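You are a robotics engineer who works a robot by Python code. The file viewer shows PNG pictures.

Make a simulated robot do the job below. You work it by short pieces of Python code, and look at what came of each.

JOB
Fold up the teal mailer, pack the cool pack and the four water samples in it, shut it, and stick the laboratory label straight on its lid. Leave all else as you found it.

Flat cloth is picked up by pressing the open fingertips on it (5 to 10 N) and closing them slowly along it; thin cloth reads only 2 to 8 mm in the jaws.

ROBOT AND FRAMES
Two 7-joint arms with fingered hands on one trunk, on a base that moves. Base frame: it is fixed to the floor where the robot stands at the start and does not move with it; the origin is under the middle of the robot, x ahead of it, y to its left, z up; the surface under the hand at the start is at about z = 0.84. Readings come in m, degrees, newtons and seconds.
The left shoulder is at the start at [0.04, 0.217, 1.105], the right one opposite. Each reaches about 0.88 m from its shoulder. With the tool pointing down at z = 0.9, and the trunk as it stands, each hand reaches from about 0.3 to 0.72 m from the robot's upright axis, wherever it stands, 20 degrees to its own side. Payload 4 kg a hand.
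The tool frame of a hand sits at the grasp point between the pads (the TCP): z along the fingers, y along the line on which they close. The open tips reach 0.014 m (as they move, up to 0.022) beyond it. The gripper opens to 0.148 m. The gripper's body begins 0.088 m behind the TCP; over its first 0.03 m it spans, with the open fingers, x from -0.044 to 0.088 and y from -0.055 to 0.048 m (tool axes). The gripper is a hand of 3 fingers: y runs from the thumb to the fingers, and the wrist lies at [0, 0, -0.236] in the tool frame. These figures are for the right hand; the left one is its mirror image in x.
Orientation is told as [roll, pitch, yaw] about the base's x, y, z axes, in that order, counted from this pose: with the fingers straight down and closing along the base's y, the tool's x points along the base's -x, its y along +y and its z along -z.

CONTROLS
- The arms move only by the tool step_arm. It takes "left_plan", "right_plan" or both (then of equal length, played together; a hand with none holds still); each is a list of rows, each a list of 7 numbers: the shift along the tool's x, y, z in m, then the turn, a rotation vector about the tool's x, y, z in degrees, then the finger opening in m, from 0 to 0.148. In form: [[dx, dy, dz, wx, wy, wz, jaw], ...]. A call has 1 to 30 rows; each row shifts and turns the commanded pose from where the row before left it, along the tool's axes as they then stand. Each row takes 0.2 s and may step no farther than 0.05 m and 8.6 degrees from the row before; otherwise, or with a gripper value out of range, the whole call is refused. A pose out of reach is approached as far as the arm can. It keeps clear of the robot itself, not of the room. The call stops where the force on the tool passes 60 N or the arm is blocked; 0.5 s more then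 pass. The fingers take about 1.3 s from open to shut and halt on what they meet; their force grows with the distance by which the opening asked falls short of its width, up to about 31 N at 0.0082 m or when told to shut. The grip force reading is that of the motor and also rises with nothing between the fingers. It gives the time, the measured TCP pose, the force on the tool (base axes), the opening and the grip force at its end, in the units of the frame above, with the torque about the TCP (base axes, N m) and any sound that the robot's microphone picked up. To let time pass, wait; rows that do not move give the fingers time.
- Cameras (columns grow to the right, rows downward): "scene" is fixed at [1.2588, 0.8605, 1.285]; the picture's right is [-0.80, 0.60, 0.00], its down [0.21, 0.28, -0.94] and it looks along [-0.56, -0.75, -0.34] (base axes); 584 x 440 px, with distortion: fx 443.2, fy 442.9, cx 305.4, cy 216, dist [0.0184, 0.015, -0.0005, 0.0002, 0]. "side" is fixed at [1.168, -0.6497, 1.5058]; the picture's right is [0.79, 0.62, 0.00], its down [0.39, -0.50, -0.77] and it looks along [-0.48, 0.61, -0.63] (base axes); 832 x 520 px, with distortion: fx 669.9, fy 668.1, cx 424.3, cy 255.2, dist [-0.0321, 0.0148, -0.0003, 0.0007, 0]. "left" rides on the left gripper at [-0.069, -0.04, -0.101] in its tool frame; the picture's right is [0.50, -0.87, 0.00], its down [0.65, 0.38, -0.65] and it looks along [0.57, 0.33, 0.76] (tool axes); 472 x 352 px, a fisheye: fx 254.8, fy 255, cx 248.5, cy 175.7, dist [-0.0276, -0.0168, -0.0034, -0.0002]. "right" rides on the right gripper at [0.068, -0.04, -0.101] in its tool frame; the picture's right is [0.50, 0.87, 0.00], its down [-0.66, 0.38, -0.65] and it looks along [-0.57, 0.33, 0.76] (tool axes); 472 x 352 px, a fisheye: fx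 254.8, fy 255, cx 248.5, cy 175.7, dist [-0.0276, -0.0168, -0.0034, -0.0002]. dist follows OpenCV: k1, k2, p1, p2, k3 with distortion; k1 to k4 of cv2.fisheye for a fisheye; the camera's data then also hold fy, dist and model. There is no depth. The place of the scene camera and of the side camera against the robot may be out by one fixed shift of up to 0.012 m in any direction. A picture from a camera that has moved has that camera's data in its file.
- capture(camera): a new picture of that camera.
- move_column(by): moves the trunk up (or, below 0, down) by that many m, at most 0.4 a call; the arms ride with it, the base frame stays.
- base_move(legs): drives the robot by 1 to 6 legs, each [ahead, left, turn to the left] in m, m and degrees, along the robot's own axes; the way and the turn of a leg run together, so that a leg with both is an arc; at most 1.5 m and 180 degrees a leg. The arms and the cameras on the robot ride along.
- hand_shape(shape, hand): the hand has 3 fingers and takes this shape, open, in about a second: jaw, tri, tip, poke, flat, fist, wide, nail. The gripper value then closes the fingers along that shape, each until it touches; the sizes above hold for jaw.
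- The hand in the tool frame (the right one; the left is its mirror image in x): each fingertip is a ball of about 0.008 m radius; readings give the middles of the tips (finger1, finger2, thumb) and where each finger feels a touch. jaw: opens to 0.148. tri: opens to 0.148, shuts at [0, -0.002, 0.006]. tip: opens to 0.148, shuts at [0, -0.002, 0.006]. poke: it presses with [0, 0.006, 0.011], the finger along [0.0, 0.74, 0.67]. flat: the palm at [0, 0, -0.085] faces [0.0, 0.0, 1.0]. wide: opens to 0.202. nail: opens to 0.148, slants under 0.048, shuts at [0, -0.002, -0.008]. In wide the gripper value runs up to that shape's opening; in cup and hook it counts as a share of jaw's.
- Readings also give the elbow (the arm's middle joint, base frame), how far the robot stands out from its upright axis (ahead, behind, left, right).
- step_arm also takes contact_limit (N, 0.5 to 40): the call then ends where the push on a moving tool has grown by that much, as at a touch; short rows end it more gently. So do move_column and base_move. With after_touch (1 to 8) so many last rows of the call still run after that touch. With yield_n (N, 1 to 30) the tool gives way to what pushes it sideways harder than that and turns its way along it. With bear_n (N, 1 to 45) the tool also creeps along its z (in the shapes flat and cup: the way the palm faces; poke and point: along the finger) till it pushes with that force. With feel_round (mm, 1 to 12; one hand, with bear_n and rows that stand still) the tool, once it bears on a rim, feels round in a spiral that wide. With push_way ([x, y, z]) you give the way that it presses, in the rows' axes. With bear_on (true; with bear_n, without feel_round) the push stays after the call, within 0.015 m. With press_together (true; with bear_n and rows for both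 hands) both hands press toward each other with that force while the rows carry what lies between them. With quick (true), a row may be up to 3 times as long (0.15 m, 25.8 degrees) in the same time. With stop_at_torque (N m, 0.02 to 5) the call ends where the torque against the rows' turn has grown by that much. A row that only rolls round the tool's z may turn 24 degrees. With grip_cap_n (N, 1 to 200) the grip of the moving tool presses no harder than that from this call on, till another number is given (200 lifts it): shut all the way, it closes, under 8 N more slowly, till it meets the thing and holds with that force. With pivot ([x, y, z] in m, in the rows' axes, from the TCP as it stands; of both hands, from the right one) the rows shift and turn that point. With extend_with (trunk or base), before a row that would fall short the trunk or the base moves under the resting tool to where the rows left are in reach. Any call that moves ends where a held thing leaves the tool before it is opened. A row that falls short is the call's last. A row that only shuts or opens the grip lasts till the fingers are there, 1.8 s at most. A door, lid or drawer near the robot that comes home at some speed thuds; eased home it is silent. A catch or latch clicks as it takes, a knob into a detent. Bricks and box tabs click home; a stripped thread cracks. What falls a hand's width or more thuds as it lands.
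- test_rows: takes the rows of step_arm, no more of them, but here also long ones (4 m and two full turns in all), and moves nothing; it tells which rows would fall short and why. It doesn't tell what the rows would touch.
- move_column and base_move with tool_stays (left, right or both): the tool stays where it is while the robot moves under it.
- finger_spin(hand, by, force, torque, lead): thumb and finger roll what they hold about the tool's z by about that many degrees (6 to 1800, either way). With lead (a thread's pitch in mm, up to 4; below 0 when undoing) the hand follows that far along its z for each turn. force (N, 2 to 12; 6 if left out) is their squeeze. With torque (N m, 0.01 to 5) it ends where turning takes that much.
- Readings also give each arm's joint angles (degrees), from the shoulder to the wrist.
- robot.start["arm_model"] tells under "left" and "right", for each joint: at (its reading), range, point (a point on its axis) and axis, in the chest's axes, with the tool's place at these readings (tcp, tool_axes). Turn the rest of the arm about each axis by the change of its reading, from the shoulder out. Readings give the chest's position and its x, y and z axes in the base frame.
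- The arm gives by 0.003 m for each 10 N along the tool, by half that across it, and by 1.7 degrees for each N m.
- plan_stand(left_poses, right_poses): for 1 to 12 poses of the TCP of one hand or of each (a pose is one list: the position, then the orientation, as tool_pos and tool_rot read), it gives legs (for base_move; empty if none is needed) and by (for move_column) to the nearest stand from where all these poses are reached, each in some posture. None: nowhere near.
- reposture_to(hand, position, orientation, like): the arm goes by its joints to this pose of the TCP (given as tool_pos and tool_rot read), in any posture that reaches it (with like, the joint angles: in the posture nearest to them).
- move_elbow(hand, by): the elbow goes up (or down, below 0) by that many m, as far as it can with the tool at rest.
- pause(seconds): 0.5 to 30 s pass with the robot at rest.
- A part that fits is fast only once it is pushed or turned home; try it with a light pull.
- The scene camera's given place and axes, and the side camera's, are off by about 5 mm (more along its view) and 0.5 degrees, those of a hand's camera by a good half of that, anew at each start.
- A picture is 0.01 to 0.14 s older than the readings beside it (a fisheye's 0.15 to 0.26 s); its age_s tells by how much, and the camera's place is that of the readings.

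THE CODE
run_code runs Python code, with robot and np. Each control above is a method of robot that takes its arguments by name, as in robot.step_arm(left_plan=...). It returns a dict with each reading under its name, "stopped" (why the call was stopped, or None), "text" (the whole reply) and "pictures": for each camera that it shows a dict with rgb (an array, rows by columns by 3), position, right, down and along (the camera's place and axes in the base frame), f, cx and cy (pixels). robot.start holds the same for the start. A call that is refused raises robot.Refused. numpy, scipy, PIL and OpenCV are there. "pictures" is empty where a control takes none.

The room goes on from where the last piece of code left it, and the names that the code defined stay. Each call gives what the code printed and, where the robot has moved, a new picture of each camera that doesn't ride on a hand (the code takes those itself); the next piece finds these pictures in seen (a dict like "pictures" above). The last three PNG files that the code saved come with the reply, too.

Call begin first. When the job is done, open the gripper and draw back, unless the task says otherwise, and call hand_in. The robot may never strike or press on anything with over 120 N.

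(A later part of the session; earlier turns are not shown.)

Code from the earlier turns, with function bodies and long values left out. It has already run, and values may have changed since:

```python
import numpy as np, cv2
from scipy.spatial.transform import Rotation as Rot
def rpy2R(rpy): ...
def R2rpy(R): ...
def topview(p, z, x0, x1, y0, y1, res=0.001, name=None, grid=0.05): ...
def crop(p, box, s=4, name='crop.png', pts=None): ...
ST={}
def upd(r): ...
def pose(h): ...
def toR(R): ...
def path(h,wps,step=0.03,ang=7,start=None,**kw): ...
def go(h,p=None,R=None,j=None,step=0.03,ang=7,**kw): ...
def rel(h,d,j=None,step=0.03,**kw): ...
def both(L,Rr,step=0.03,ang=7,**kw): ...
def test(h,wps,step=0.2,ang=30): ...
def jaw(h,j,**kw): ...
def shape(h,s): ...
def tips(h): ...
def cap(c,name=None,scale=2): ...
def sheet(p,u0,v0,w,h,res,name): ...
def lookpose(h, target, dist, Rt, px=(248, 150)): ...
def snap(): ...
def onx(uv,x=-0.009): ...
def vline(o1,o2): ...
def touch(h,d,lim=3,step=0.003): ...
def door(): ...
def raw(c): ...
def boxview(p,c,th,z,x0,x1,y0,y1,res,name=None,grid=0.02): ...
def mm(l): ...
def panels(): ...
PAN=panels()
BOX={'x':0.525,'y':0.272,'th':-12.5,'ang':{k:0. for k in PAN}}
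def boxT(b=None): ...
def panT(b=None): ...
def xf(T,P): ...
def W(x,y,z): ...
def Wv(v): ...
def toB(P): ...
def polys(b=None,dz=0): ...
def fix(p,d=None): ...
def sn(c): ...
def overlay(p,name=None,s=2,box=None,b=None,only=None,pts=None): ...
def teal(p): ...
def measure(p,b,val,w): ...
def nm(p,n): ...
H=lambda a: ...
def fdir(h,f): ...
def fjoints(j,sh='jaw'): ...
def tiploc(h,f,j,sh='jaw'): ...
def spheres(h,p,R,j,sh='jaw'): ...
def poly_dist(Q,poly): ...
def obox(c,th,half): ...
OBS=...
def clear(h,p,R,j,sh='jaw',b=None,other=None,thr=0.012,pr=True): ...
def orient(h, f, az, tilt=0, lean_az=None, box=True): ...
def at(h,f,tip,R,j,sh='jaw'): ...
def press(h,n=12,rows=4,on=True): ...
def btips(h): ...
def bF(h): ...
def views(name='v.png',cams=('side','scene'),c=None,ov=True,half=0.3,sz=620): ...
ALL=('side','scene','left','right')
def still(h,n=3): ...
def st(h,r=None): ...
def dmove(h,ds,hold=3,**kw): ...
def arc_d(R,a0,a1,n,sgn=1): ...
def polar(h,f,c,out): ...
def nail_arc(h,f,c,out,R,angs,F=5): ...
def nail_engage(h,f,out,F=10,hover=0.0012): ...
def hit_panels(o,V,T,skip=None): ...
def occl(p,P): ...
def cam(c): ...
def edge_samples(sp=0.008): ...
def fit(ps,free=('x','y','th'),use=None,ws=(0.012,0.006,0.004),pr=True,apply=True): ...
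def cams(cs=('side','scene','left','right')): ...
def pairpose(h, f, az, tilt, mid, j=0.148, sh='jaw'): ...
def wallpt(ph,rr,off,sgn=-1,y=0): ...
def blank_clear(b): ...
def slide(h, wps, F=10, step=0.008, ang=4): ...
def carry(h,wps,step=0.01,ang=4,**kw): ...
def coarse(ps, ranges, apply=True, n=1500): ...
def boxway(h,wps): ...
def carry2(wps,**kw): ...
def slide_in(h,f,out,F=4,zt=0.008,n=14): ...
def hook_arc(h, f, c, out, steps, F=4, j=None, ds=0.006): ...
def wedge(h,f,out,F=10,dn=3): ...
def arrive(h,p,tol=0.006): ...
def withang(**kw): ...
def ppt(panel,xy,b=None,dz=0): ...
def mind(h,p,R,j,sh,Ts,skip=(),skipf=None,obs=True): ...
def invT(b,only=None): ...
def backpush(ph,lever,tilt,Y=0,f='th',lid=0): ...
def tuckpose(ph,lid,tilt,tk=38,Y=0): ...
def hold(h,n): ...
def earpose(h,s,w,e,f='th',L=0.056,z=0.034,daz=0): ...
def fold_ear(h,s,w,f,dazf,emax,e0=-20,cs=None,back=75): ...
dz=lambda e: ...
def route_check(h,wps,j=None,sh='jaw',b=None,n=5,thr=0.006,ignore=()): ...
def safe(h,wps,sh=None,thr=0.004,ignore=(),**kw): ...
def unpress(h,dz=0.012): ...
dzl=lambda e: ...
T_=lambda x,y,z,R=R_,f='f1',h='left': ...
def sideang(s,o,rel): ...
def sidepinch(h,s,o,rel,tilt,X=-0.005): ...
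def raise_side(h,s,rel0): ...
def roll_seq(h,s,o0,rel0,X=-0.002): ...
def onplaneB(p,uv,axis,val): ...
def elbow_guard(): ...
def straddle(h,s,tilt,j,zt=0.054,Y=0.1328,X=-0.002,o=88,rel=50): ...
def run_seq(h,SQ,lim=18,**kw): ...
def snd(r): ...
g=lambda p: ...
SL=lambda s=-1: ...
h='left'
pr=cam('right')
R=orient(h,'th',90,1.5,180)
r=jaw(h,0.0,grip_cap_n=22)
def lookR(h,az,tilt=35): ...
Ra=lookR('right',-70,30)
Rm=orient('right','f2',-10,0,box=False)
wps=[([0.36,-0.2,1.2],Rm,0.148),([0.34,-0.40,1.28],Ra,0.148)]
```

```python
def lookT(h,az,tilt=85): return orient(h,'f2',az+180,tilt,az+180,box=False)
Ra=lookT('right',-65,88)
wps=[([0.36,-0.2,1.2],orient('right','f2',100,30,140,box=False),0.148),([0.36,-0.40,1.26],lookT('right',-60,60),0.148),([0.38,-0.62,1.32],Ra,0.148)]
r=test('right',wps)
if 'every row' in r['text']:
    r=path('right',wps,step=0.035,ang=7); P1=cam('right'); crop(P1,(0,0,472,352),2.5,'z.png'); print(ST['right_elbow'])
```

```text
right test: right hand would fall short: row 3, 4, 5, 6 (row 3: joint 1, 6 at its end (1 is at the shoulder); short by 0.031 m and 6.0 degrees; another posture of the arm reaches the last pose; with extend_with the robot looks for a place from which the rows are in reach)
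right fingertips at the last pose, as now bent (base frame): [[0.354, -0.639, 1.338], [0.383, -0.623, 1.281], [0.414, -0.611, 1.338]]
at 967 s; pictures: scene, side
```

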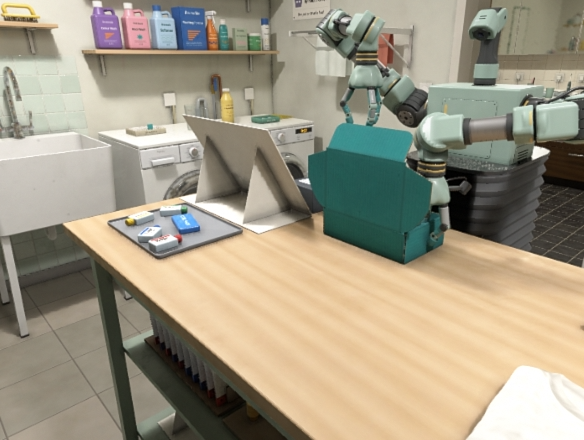

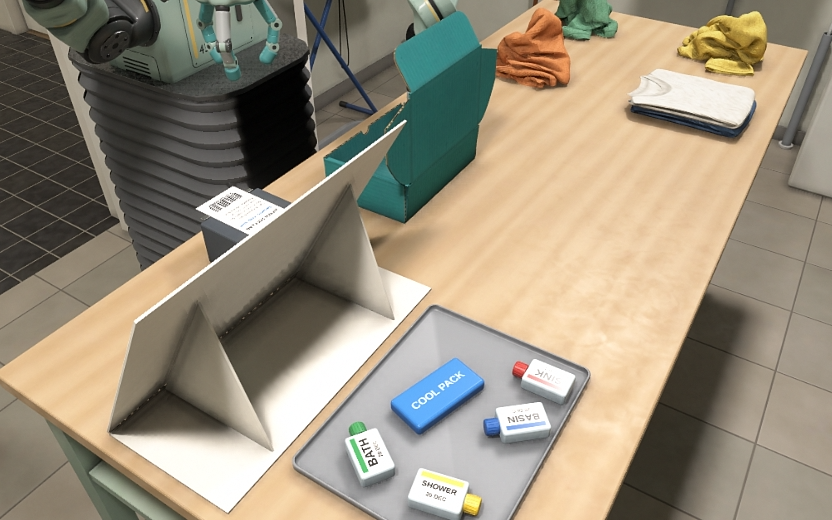

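```python
print(ST['right_joint angles'])
for wps in ([([0.38,-0.25,1.08],orient('right','f2',140,15,140,box=False),0.148),([0.42,-0.47,1.08],lookT('right',-55,45),0.148),([0.46,-0.68,1.15],lookT('right',-60,80),0.148)],):
    r=test('right',wps)
    if 'every row' in r['text']:
        route_check('right',wps)
        r=path('right',wps,step=0.035,ang=7); P1=cam('right'); crop(P1,(0,0,472,352),2.5,'z.png'); print(ST['right_elbow'])
```

```text
[149.4, 40.6, -118.8, 121.3, -76.8, 99.1, 96.2]
right test: right hand would fall short: row 5, 6, 7 (row 5: joint 1, 5 at its end (1 is at the shoulder); short by 0.081 m and 12.0 degrees; another posture of the arm reaches the last pose; with extend_with the robot looks for a place from which the rows are in reach)
right fingertips at the last pose, as now bent (base frame): [[0.438, -0.703, 1.168], [0.462, -0.678, 1.111], [0.495, -0.67, 1.168]]
at 967 s; pictures: scene, side
```

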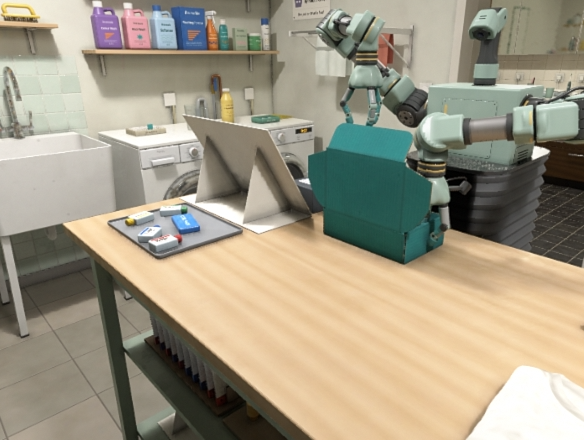

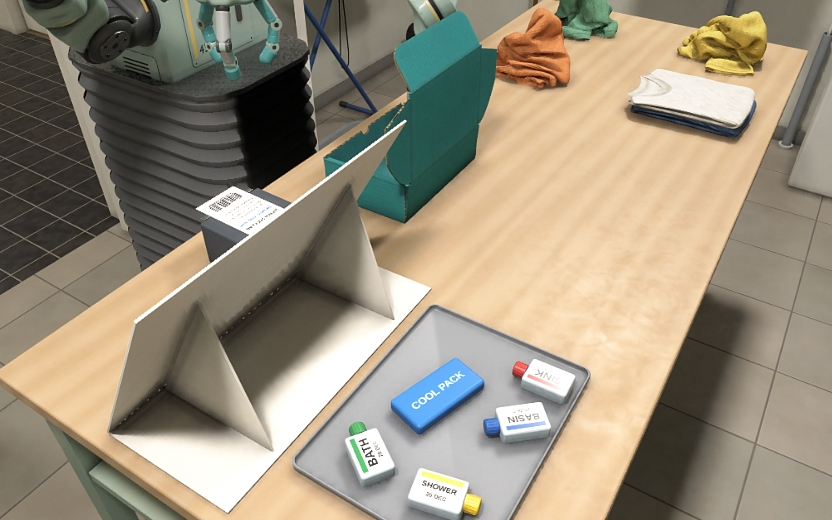

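```python
r=upd(robot.move_elbow(hand='right',by=-0.15)); print(ST['right_elbow'],ST['right_joint angles'],r['stopped'])
wps=[([0.38,-0.25,1.08],orient('right','f2',140,15,140,box=False),0.148),([0.42,-0.47,1.08],lookT('right',-55,45),0.148),([0.46,-0.68,1.15],lookT('right',-60,80),0.148)]
r=test('right',wps)
if 'every row' in r['text']:
    route_check('right',wps)
    r=path('right',wps,step=0.035,ang=7); P1=cam('right'); crop(P1,(0,0,472,352),2.5,'z.png'); print(ST['right_elbow'])
```

```text
[0.3783, -0.3117, 1.2042] [107.0, 40.4, -61.0, 120.9, -121.0, 154.0, 87.0] None
right test: right hand would fall short: row 5, 6, 7 (row 5: joint 1, 5 at its end (1 is at the shoulder); short by 0.083 m and 12.0 degrees; another posture of the arm reaches the last pose; with extend_with the robot looks for a place from which the rows are in reach)
right fingertips at the last pose, as now bent (base frame): [[0.438, -0.705, 1.169], [0.462, -0.68, 1.113], [0.495, -0.672, 1.169]]
at 969 s; pictures: scene, side
```

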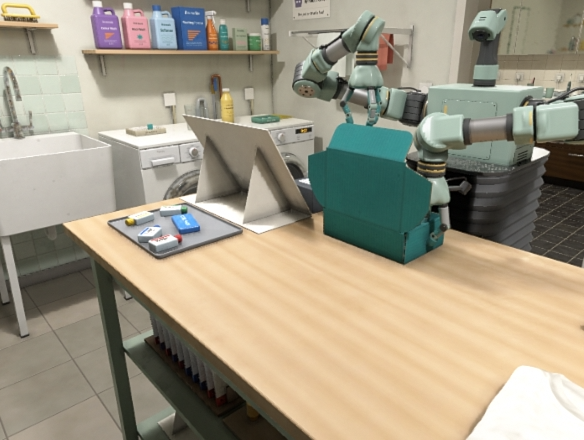

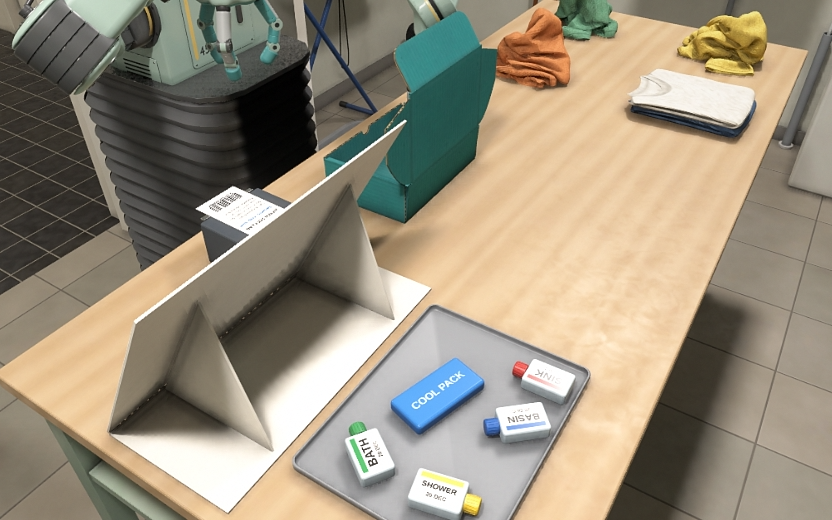

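```python
for az,t in ((-60,15),(-50,10),(-40,10),(-30,0)):
    wps=[([0.36,-0.25,1.1],orient('right','f2',20,0,box=False),0.148),([0.36,-0.58,1.1],lookR('right',az,t),0.148)]
    r=test('right',wps)
    if 'every row' in r['text']:
        route_check('right',wps)
        r=path('right',wps,step=0.035,ang=7); P1=cam('right'); im=crop(P1,(0,0,472,352),2.5,None).rotate(180); im.save('z.png'); print(ST['right_elbow']); break
```

```text
right test: right hand would fall short: row 3, 4, 5 (row 3: joint 1, 6 at its end (1 is at the shoulder); short by 0.014 m and 3.0 degrees; another posture of the arm reaches the last pose; with extend_with the robot looks for a place from which the rows are in reach)
right fingertips at the last pose, as now bent (base frame): [[0.382, -0.55, 1.09], [0.381, -0.614, 1.105], [0.325, -0.583, 1.09]]
right test: right hand would fall short: row 3, 4, 5 (row 3: joint 1, 6 at its end (1 is at the shoulder); short by 0.013 m and 3.0 degrees; another posture of the arm reaches the last pose; with extend_with the robot looks for a place from which the rows are in reach)
right fingertips at the last pose, as now bent (base frame): [[0.376, -0.546, 1.092], [0.387, -0.61, 1.102], [0.326, -0.588, 1.092]]
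right test: right hand would fall short: row 3, 4, 5 (row 3: joint 1, 6 at its end (1 is at the shoulder); short by 0.013 m and 2.0 degrees; another posture of the arm reaches the last pose; with extend_with the robot looks for a place from which the rows are in reach)
right fingertips at the last pose, as now bent (base frame): [[0.37, -0.544, 1.092], [0.392, -0.605, 1.102], [0.328, -0.595, 1.092]]
right test: right hand would fall short: row 3, 4 (row 3: joint 1, 6 at its end (1 is at the shoulder); short by 0.068 m and 10.0 degrees; another posture of the arm reaches the last pose; with extend_with the robot looks for a place from which the rows are in reach)
right fingertips at the last pose, as now bent (base frame): [[0.362, -0.543, 1.095], [0.395, -0.6, 1.095], [0.329, -0.6, 1.095]]
at 969 s; pictures: scene, side
```

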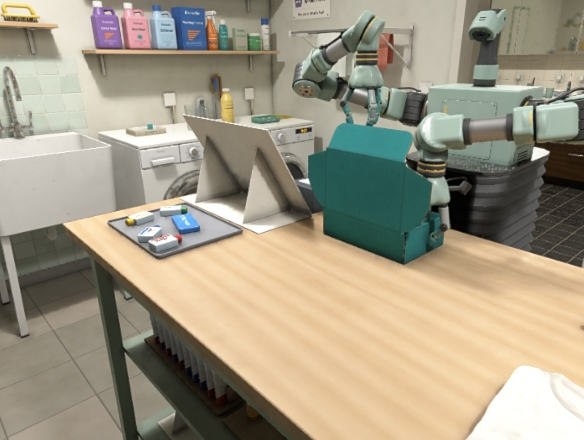

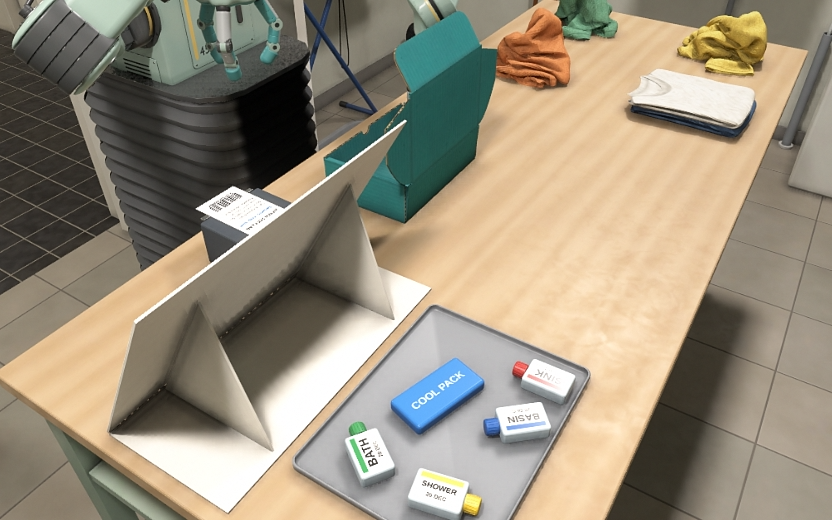

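```python
am=robot.start['arm_model']
for k,v in am['right'].items(): print(k,v)
print({k:v for k,v in robot.start.items() if k not in('pictures','text','arm_model') and ('right' in k or 'stands' in k or 'chest' in k)})
```

```text
at [112.38, 50.69, -83.85, 108.43, -120.01, 136.54, 100.29]
range [[-66.0, 170.0], [-23.0, 147.0], [-147.0, 147.0], [2.0, 144.0], [-164.0, 164.0], [-164.0, 164.0], [-172.0, 172.0]]
point [[0.0348, -0.1456, 0.0011], [0.0348, -0.2158, 0.0011], [0.0989, -0.3005, 0.0279], [0.2685, -0.4794, 0.1023], [0.3315, -0.4206, 0.1394], [0.4164, -0.2615, 0.1955], [0.4169, -0.2615, 0.1405]]
axis [[0.0, -1.0, 0.0007], [0.385, -0.0006, -0.9229], [0.5847, -0.7736, 0.2444], [-0.4593, -0.0673, 0.8857], [0.4496, 0.8424, 0.2971], [-0.1507, 0.8514, -0.5024], [0.0087, -0.001, -1.0]]
slides [False, False, False, False, False, False, False]
tcp [0.4185, -0.2617, -0.0401]
tool_axes [[-1.0, -0.0004, -0.0087], [-0.0004, 1.0, -0.001], [0.0087, -0.001, -1.0]]
{'right_tool_pos': [0.4285, -0.2636, 1.0595], 'right_tool_rot': [0.0, -0.1, 0.0], 'right_contact_force': [0.1, -0.1, -0.3], 'right_moment': [0.03, -0.01, 0.02], 'right_gripper_width': 0.148, 'right_gripper_force': 0.0, 'right_shape': 'jaw', 'right_fingertips': [[0.0705, 0.0409, 0.0059], [-0.0715, 0.0406, 0.0057], [0.0008, -0.0817, 0.0061]], 'right_joint angles': [112.4, 50.7, -83.8, 108.4, -120.0, 136.5, 100.3], 'right_elbow': [0.2718, -0.4805, 1.2051], 'stands out': [0.66, 0.276, 0.409, 0.55], 'chest position': [0.0061, -0.0002, 1.104], 'chest axes': [[1.0, 0.0, -0.0047], [0.0, 1.0, 0.0007], [0.0047, -0.0007, 1.0]]}
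at 969 s; pictures: none, as the robot has not moved
```

```python
def fk(h,q):
    m=am[h]; P=np.array(m['point'],float); A=np.array(m['axis'],float); t=np.array(m['tcp'],float); Rt=np.array(m['tool_axes'],float).T
    for i in range(7):
        Q=Rot.from_rotvec(A[i]/np.linalg.norm(A[i])*np.radians(q[i]-m['at'][i])).as_matrix()
        P[i+1:]=(P[i+1:]-P[i])@Q.T+P[i]; A[i+1:]=A[i+1:]@Q.T; t=Q@(t-P[i])+P[i]; Rt=Q@Rt
    C=np.array(ST['chest axes']).T; c=np.array(ST['chest position'])
    return P@C.T+c, C@t+c, C@Rt
print(fk('left',ST['left_joint angles'])[1],pose('left')[0])
def armclear(h,q=None,b=None,pr=True):
    P=fk(h,q or ST[h+'_joint angles'])[0]; S=np.vstack([np.linspace(P[1],P[3],8),np.linspace(P[3],P[5],10)]); T=panT(b); out={}
    for k in ('lid','tuck','dustL','dustR'): out[k]=(poly_dist(xf(np.linalg.inv(T[k]),S),PAN[k][3])-0.05).min()
    for k,(Ti,hf) in OBS.items():
        q_=np.abs(xf(Ti,S))-hf; out[k]=(np.linalg.norm(np.maximum(q_,0),axis=1)-0.055).min()
    if pr: print('  arm',h,{k:int(v*1000) for k,v in out.items() if v<0.08})
    return out
for tgt in ((0.54,0.175,28),(0.575,0.18,50)):
    r=carry('left',[tgt],contact_limit=12); st('left',r); armclear('left'); print(ST['left_joint angles'],ST['left_elbow'],door())
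    if r['stopped']: break
fit(cams(('side','scene')),('x','y','th'),ws=(0.02,0.012,0.006,0.004))
views('v.png',('side','scene'),half=0.3)
```

```text
[0.4781 0.2609 0.8819] [0.482  0.2618 0.8789]
   left_touch [None, None, [0.0001, -0.0123, 0.005]]
left pos [0.4772, 0.2729, 0.8779] rot [0.0, 1.4, -151.9] F [-0.2, 0.3, 0.2] w 0.0098 g 22.6
left tips [[-14.3, 112.6, 33.8], [-3.9, 113.0, 33.8], [-9.2, 132.2, 33.6]] F [-0.0, 0.4, 0.2] touch [None, None, [-9.3, 128.2, 33.5]]
  arm left {'lid': 65, 'tuck': 24, 'dustL': 69}
[99.9, 31.6, -101.9, 104.0, -114.8, 97.9, 152.1] [0.3179, 0.5022, 1.1535] 0.144
   left_touch [None, None, [0.0, -0.0117, 0.0051]]
left pos [0.4805, 0.2465, 0.8789] rot [0.1, 1.3, -129.9] F [0.0, -0.2, 0.2] w 0.0098 g 22.3
left tips [[-14.6, 111.8, 34.8], [-4.2, 112.2, 34.8], [-9.5, 131.4, 34.6]] F [-0.2, -0.1, 0.2] touch [None, None, [-9.7, 126.8, 34.4]]
  arm left {'lid': 61, 'tuck': 23, 'dustL': 62}
[94.7, 28.4, -94.0, 102.4, -121.4, 106.2, 172.8] [0.3298, 0.4851, 1.1273] 0.144
fit {'x': (0.5698, 0.0002), 'y': (0.1744, 0.0002), 'th': (47.1, 0.1)} n [146, 165] med 0.48
at 974 s; pictures: scene, side, v.png
```

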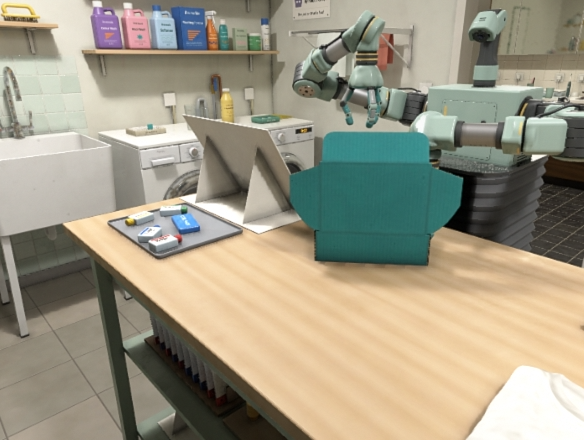

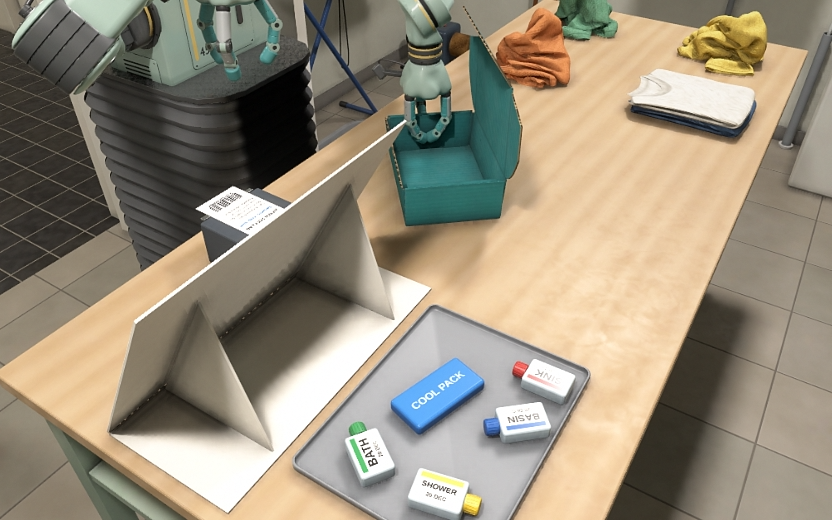

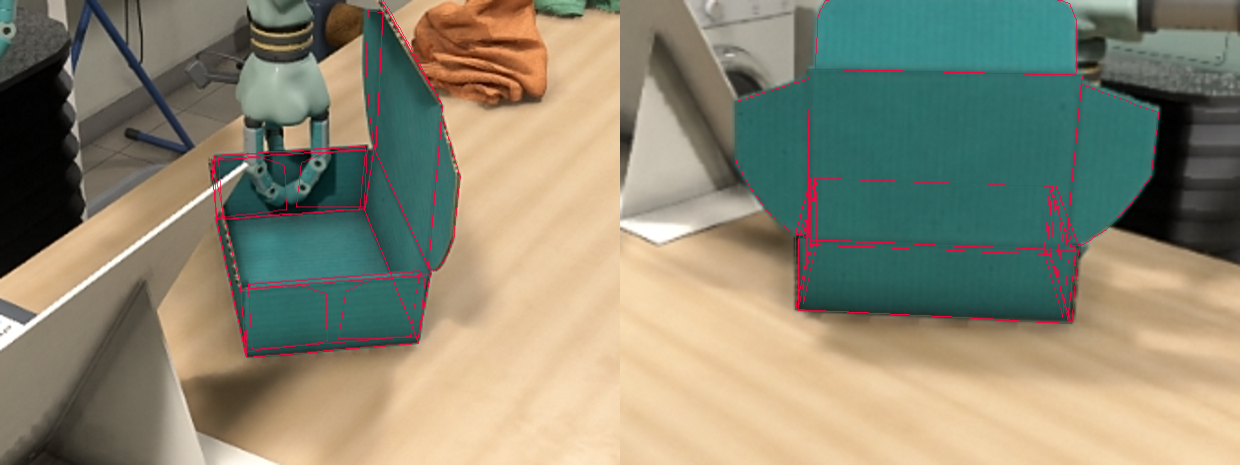

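```python
r=upd(robot.base_move(legs=[[0.025,-0.14,0]],tool_stays='left')); print(r['stopped'],ST['robot x, y, heading']); st('left',r); print(ST['left_joint angles'],ST['left_elbow'],ST['right_tool_pos']); armclear('left')
fit(cams(('side','scene')),('x','y','th'))
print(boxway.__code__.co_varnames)
for tg in ([(0.66,0.17,60)],[(0.66,0.17,60),(0.76,0.15,75)],[(0.66,0.17,60),(0.76,0.15,75),(0.81,0.14,80)]):
    w=boxway('left',tg); print(type(w),len(w)); test('left',w[0] if isinstance(w,tuple) else w)
```

```text
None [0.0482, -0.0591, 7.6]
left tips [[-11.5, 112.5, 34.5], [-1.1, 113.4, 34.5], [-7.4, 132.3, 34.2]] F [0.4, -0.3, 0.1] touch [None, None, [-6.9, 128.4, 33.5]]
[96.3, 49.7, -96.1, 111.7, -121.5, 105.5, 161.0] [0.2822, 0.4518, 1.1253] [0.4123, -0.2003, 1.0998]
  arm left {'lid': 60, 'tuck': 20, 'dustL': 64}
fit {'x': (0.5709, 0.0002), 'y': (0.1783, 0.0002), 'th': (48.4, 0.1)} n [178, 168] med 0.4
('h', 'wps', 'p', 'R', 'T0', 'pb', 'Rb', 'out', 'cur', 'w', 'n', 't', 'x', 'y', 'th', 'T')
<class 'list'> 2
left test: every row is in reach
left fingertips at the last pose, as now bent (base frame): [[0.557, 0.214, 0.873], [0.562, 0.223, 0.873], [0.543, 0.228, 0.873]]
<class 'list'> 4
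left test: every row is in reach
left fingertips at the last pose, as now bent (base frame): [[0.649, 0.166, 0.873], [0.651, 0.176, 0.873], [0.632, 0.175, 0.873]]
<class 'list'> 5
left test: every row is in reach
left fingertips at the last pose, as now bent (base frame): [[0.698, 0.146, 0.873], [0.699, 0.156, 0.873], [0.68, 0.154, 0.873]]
at 977 s; pictures: scene, side
```

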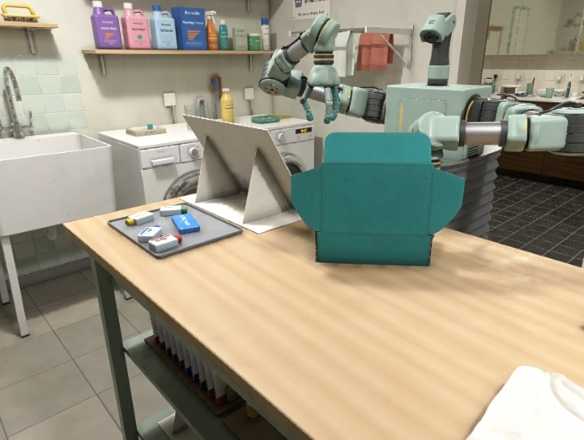

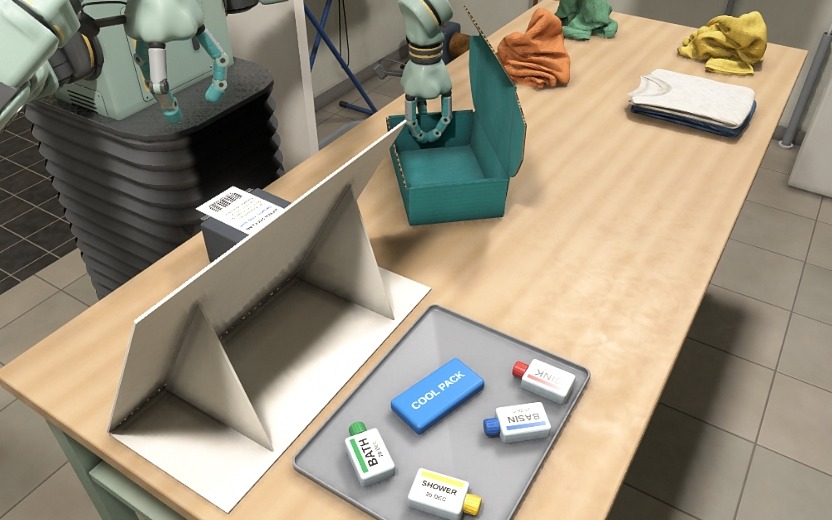

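```python
for tgt in ((0.66,0.17,60),(0.745,0.152,73),(0.805,0.14,82)):
    r=carry('left',[tgt],contact_limit=12); st('left',r); armclear('left'); print(ST['left_joint angles'],ST['left_elbow'])
    if r['stopped']: break
fit(cams(('side','scene')),('x','y','th'),ws=(0.02,0.012,0.006,0.004))
views('v.png',('side','scene'),half=0.3)
```

```text
left_touch [None, None, [0.0001, -0.0122, 0.0052]]
left pos [0.5574, 0.2199, 0.8777] rot [0.2, 1.4, -118.6] F [-0.6, 0.0, 0.5] w 0.0098 g 22.1
left tips [[-12.8, 110.4, 33.6], [-2.4, 111.0, 33.6], [-8.2, 130.1, 33.3]] F [-0.3, 0.5, 0.5] touch [None, None, [-8.2, 126.0, 33.1]]
  arm left {'lid': 60, 'tuck': 20, 'dustL': 64}
[94.7, 37.8, -94.9, 93.2, -121.9, 106.6, 165.4] [0.3408, 0.3988, 1.1282]
   left_touch [None, None, [-0.0005, -0.0116, 0.0049]]
left pos [0.6335, 0.1786, 0.8801] rot [0.4, 1.1, -105.4] F [0.2, 0.3, -0.2] w 0.0098 g 21.8
left tips [[-11.9, 110.9, 36.0], [-1.5, 111.6, 36.0], [-7.3, 130.7, 35.7]] F [0.3, -0.1, -0.2] touch [None, None, [-7.9, 126.0, 35.7]]
  arm left {'lid': 58, 'tuck': 18, 'dustL': 61}
[93.5, 23.5, -93.9, 69.8, -121.8, 107.6, 168.9] [0.391, 0.3246, 1.1219]
   left_touch [None, None, [-0.0009, -0.0123, 0.0049]]
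left pos [0.6908, 0.1487, 0.8782] rot [0.2, 1.0, -96.5] F [-1.1, -0.3, 0.4] w 0.0098 g 22.2
left tips [[-12.0, 110.9, 34.1], [-1.6, 111.5, 34.1], [-7.4, 130.6, 33.8]] F [-0.5, 1.0, 0.4] touch [None, None, [-8.4, 126.6, 33.8]]
  arm left {'lid': 57, 'tuck': 16, 'dustL': 61}
[92.9, 9.2, -94.7, 42.4, -120.8, 108.3, 164.5] [0.4151, 0.2402, 1.1197]
fit {'x': (0.8051, 0.0001), 'y': (0.1434, 0.0001), 'th': (82.4, 0.1)} n [155, 183] med 0.3
at 989 s; pictures: scene, side, v.png
```

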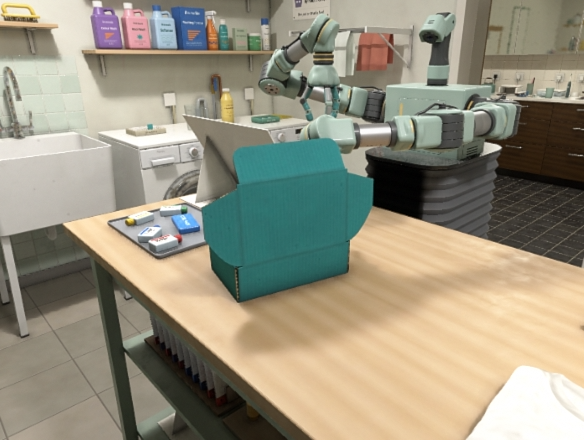

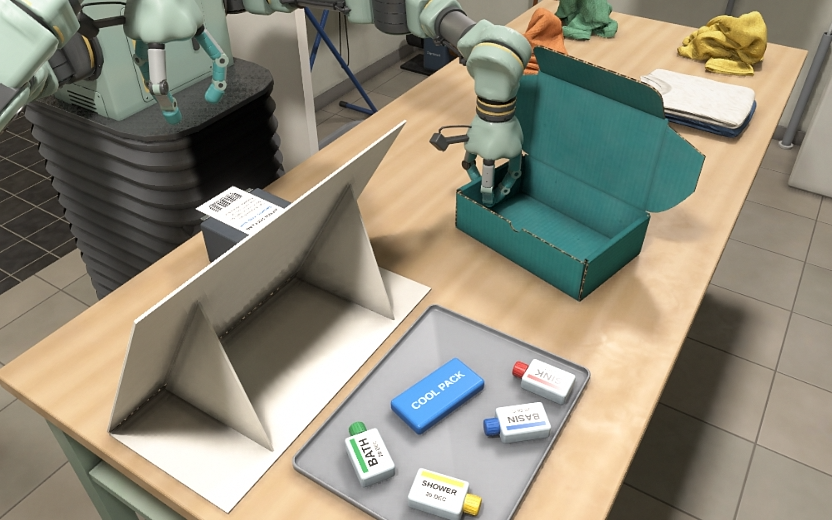

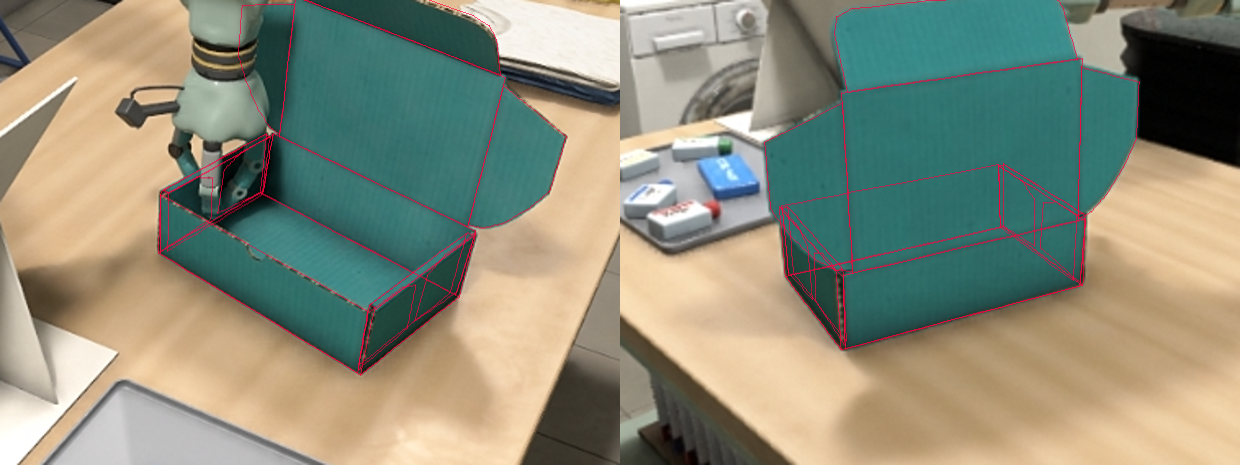

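```python
jaw('left',0.06)
p,R=pose('left')
safe('left',[(p+Wv([-0.008,0,0.04]),R,0.06),(p+Wv([-0.012,0.0,0.08]),R,0.06),(np.array([0.56,0.13,0.98]),rpy2R([0,0,225]),0.06),(np.array([0.45,0.17,1.0]),rpy2R([0,0,160]),0.1),(np.array([0.42,0.2,1.0]),rpy2R([0,0,100]),0.148)],thr=0.002)
print(ST['left_elbow'],door())
r=go('right',[0.43,-0.25,1.02],[0,0,37]); print(ST['right_elbow'],ST['right_joint angles'])
r=upd(robot.move_column(by=0.19)); print(r['stopped'],ST['chest position'],ST['stands out'])
wps=[([0.43,-0.35,1.2],[0,0,120],0.148),([0.40,-0.5,1.2],[0,0,200],0.148),([0.33,-0.62,1.2],lookR('right',-85,10),0.148)]
test('right',wps);
```

```text
left pos [0.6909, 0.1485, 0.88] rot [0.3, 1.0, -96.5] F [0.3, 0.5, -0.1] w 0.0596 g 0.1
  route front:12(f1m) tuck:15(wrist) feL:15(f1d) beL:14(f2d) sideL:18(f2d) spL:11(f2d) inL:11(f2d)
[0.2727, 0.4383, 1.2251] 0.244
right pos [0.4288, -0.2488, 1.0206] rot [-0.1, 0.1, 37.1] F [-0.4, -0.7, 0.3] w 0.0603 g 0.1
[0.3905, -0.5076, 1.1558] [100.5, 52.7, -68.4, 128.1, -119.4, 139.7, 87.3]
None [0.0568, -0.0573, 1.2926] [0.493, 0.276, 0.53, 0.563]
right test: right hand would fall short: row 8 (row 8: joint 7 at its end (1 is at the shoulder); short by 0.006 m and 2.0 degrees; another posture of the arm reaches the last pose; with extend_with the robot looks for a place from which the rows are in reach)
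right fingertips at the last pose, as now bent (base frame): [[0.361, -0.599, 1.189], [0.333, -0.658, 1.198], [0.296, -0.605, 1.189]]
at 1002 s; pictures: scene, side
```

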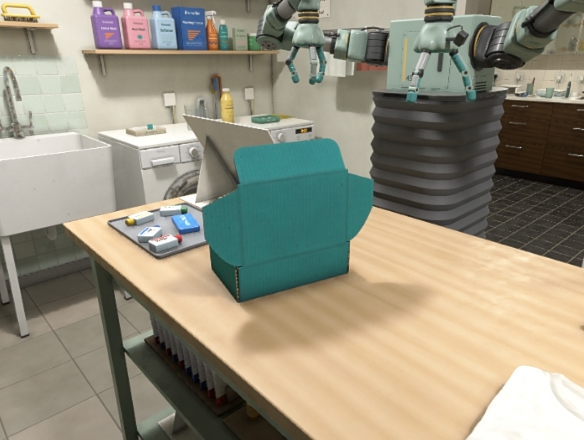

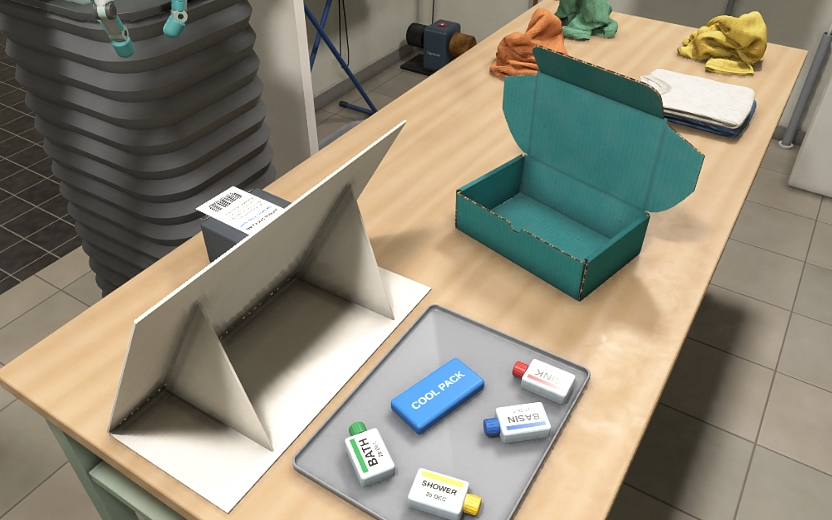

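```python
wps=[([0.43,-0.35,1.2],[0,0,120],0.148),([0.40,-0.5,1.2],[0,0,200],0.148),([0.33,-0.62,1.2],lookR('right',-95,10),0.148)]
r=path('right',wps,step=0.035,ang=8); print(ST['right_elbow'],ST['stands out'])
P1=cam('right'); crop(P1,(0,0,472,352),2.2,None).rotate(180).save('z.png')
topview(P1,0,-0.8,1.8,-2.2,0.0,0.003,'t.png',grid=0.2);
```

```text
right pos [0.3302, -0.6188, 1.1985] rot [4.9, -8.4, -125.4] F [-0.2, 0.3, 0.4] w 0.1479 g 0.1
[0.0526, -0.6062, 1.4105] [0.493, 0.276, 0.529, 0.685]
at 1009 s; pictures: scene, side, z.png, t.png
```

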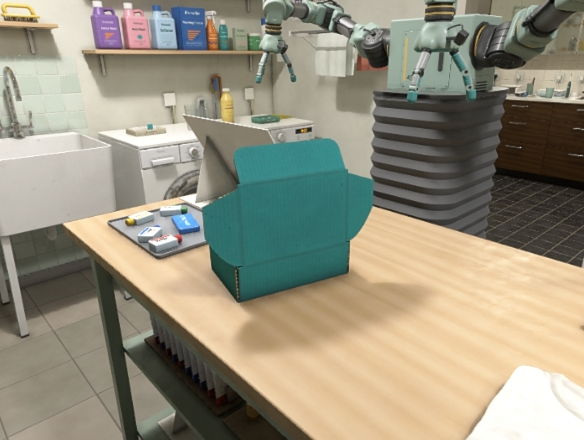

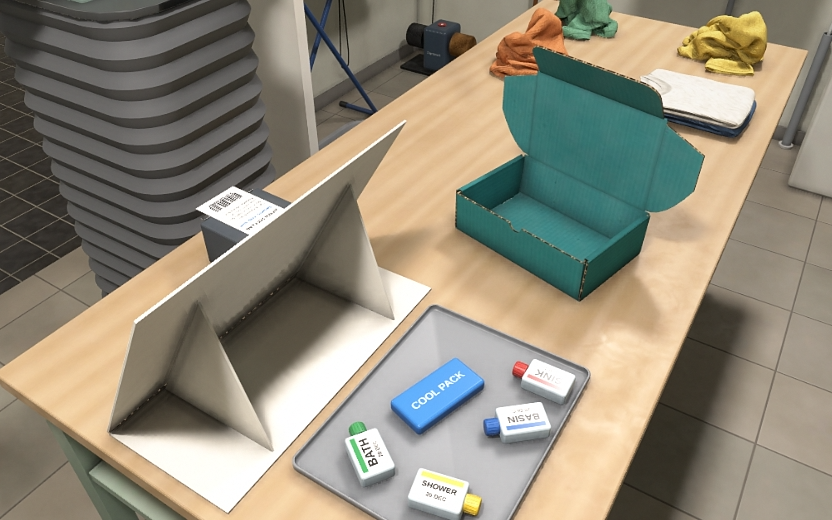

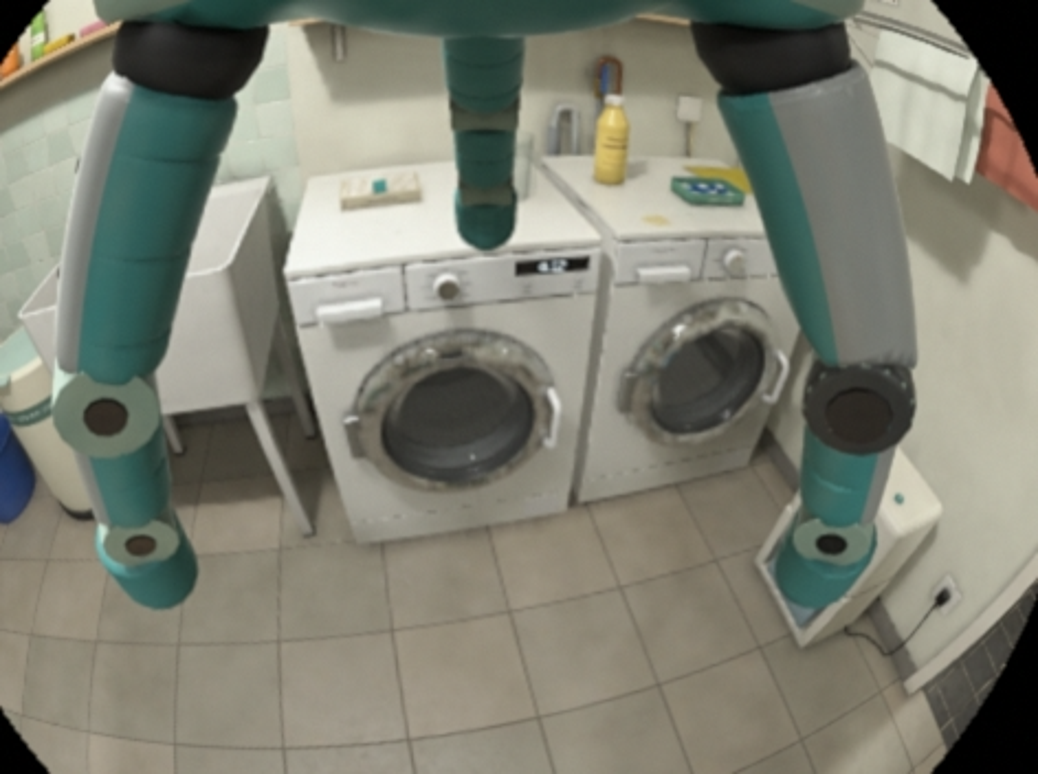

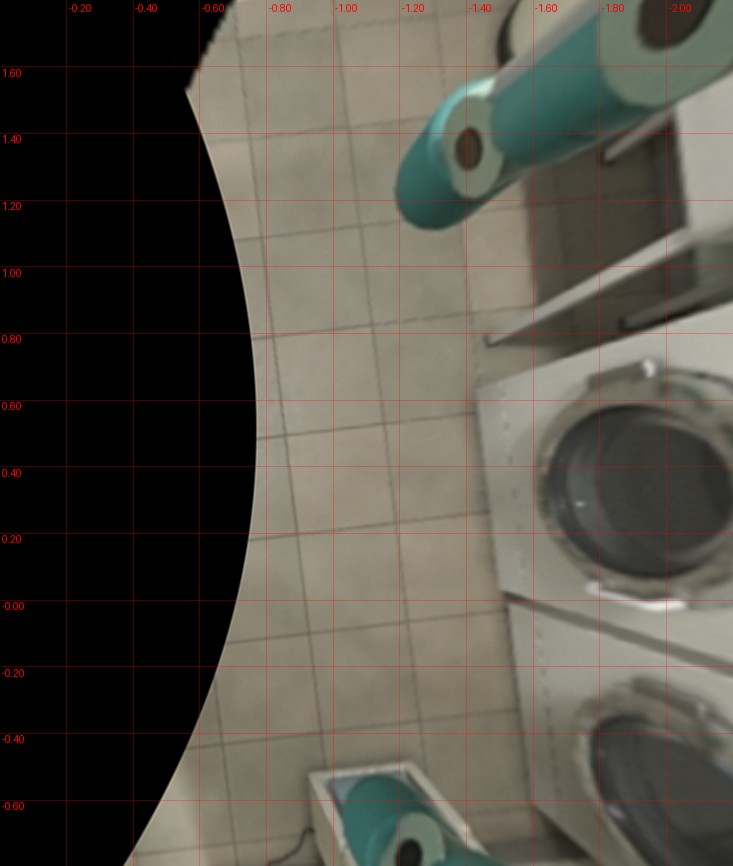

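```python
def drive(x,y,hd,**kw):
    x0,y0,h0=ST['robot x, y, heading']; dth=(hd-h0+180)%360-180; a=np.radians(h0+dth/2); d=np.array([x-x0,y-y0])
    k=1 if abs(dth)<1e-3 else np.radians(dth/2)/np.sin(np.radians(dth/2))
    leg=[float(k*(d[0]*np.cos(a)+d[1]*np.sin(a))),float(k*(-d[0]*np.sin(a)+d[1]*np.cos(a))),float(dth)]
    r=upd(robot.base_move(legs=[leg],**kw)); print('drive',np.round(leg,3),'->',ST['robot x, y, heading'],r['stopped'],r.get('heard')); return r
WP=[(0.019,-0.628,7),(0.169,-0.861,52),(0.462,-0.946,97),(1.176,-0.857,97),(1.449,-0.702,142),(1.521,-0.39,187)]
for w in WP[:3]:
    r=drive(*w)
    if r['stopped']: break
print(ST['right_tool_pos'],ST['left_tool_pos'])
P1=cam('right'); crop(P1,(0,0,472,352),2.2,None).rotate(180).save('z.png')
topview(P1,0,0.8,3.0,-1.9,1.1,0.003,'t.png',grid=0.2);
```

```text
drive [-0.101 -0.561 -0.6  ] -> [0.017, -0.6246, 6.7] None None
drive [ 0.017 -0.288 45.3  ] -> [0.1733, -0.8617, 52.3] None None
drive [-0.005 -0.308 44.7  ] -> [0.4605, -0.9433, 97.2] None None
[1.0266, -0.6711, 1.1968] [0.2091, -0.5723, 1.1901]
at 1018 s; pictures: scene, side, z.png, t.png
```

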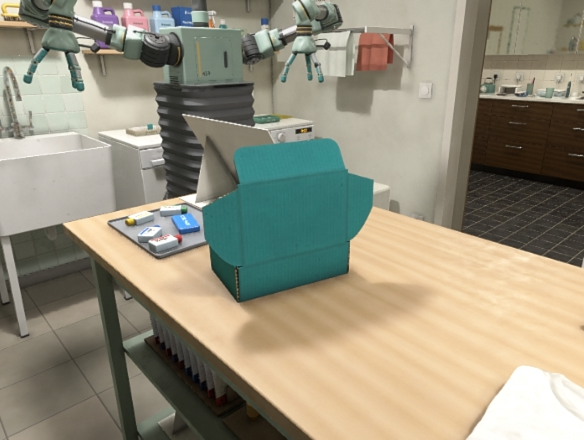

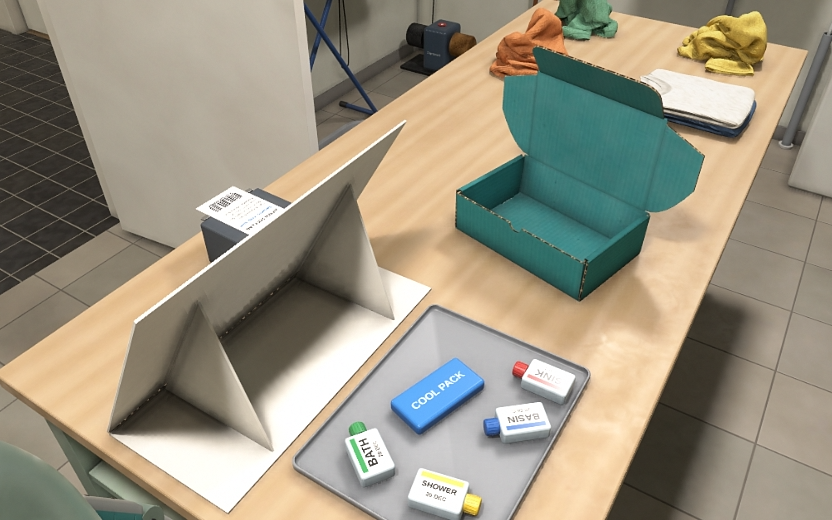

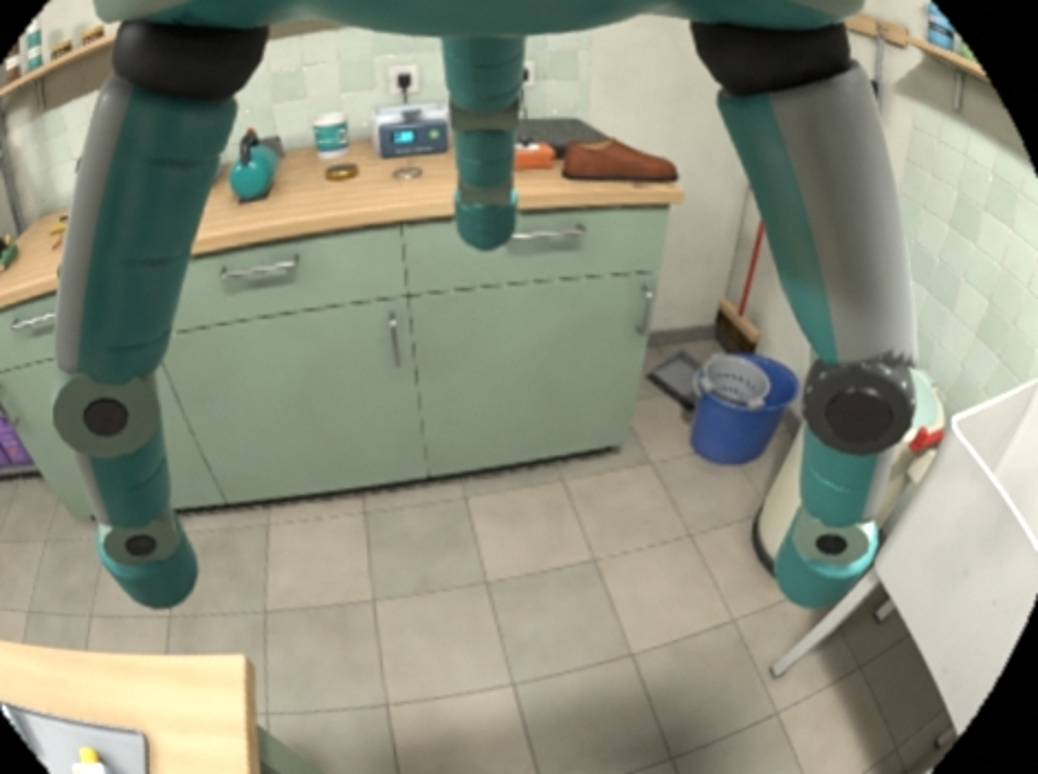

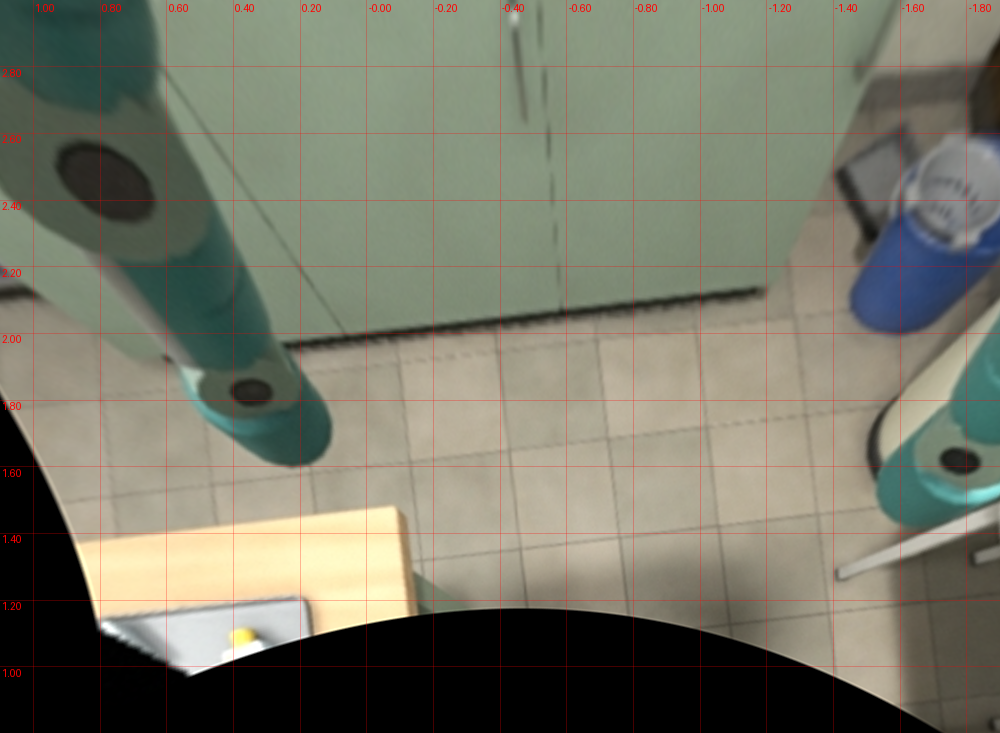

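```python
r=drive(*WP[3],contact_limit=15)
if not r['stopped']:
    r=drive(1.44,-0.70,142)
if not r['stopped']:
    r=drive(1.50,-0.39,187)
print(ST['right_tool_pos'],ST['left_tool_pos'])
P1=cam('right'); crop(P1,(0,0,472,352),2.2,None).rotate(180).save('z.png')
```

```text
drive [-0.003 -0.721 -0.2  ] -> [1.1781, -0.8626, 96.6] None None
drive [ 0.014 -0.316 45.4  ] -> [1.4402, -0.6975, 142.2] None None
drive [ 0.025 -0.32  44.8  ] -> [1.4997, -0.3914, -173.6] None None
[1.2291, 0.1724, 1.2004] [1.129, -0.6462, 1.1905]
at 1038 s; pictures: scene, side, z.png
```

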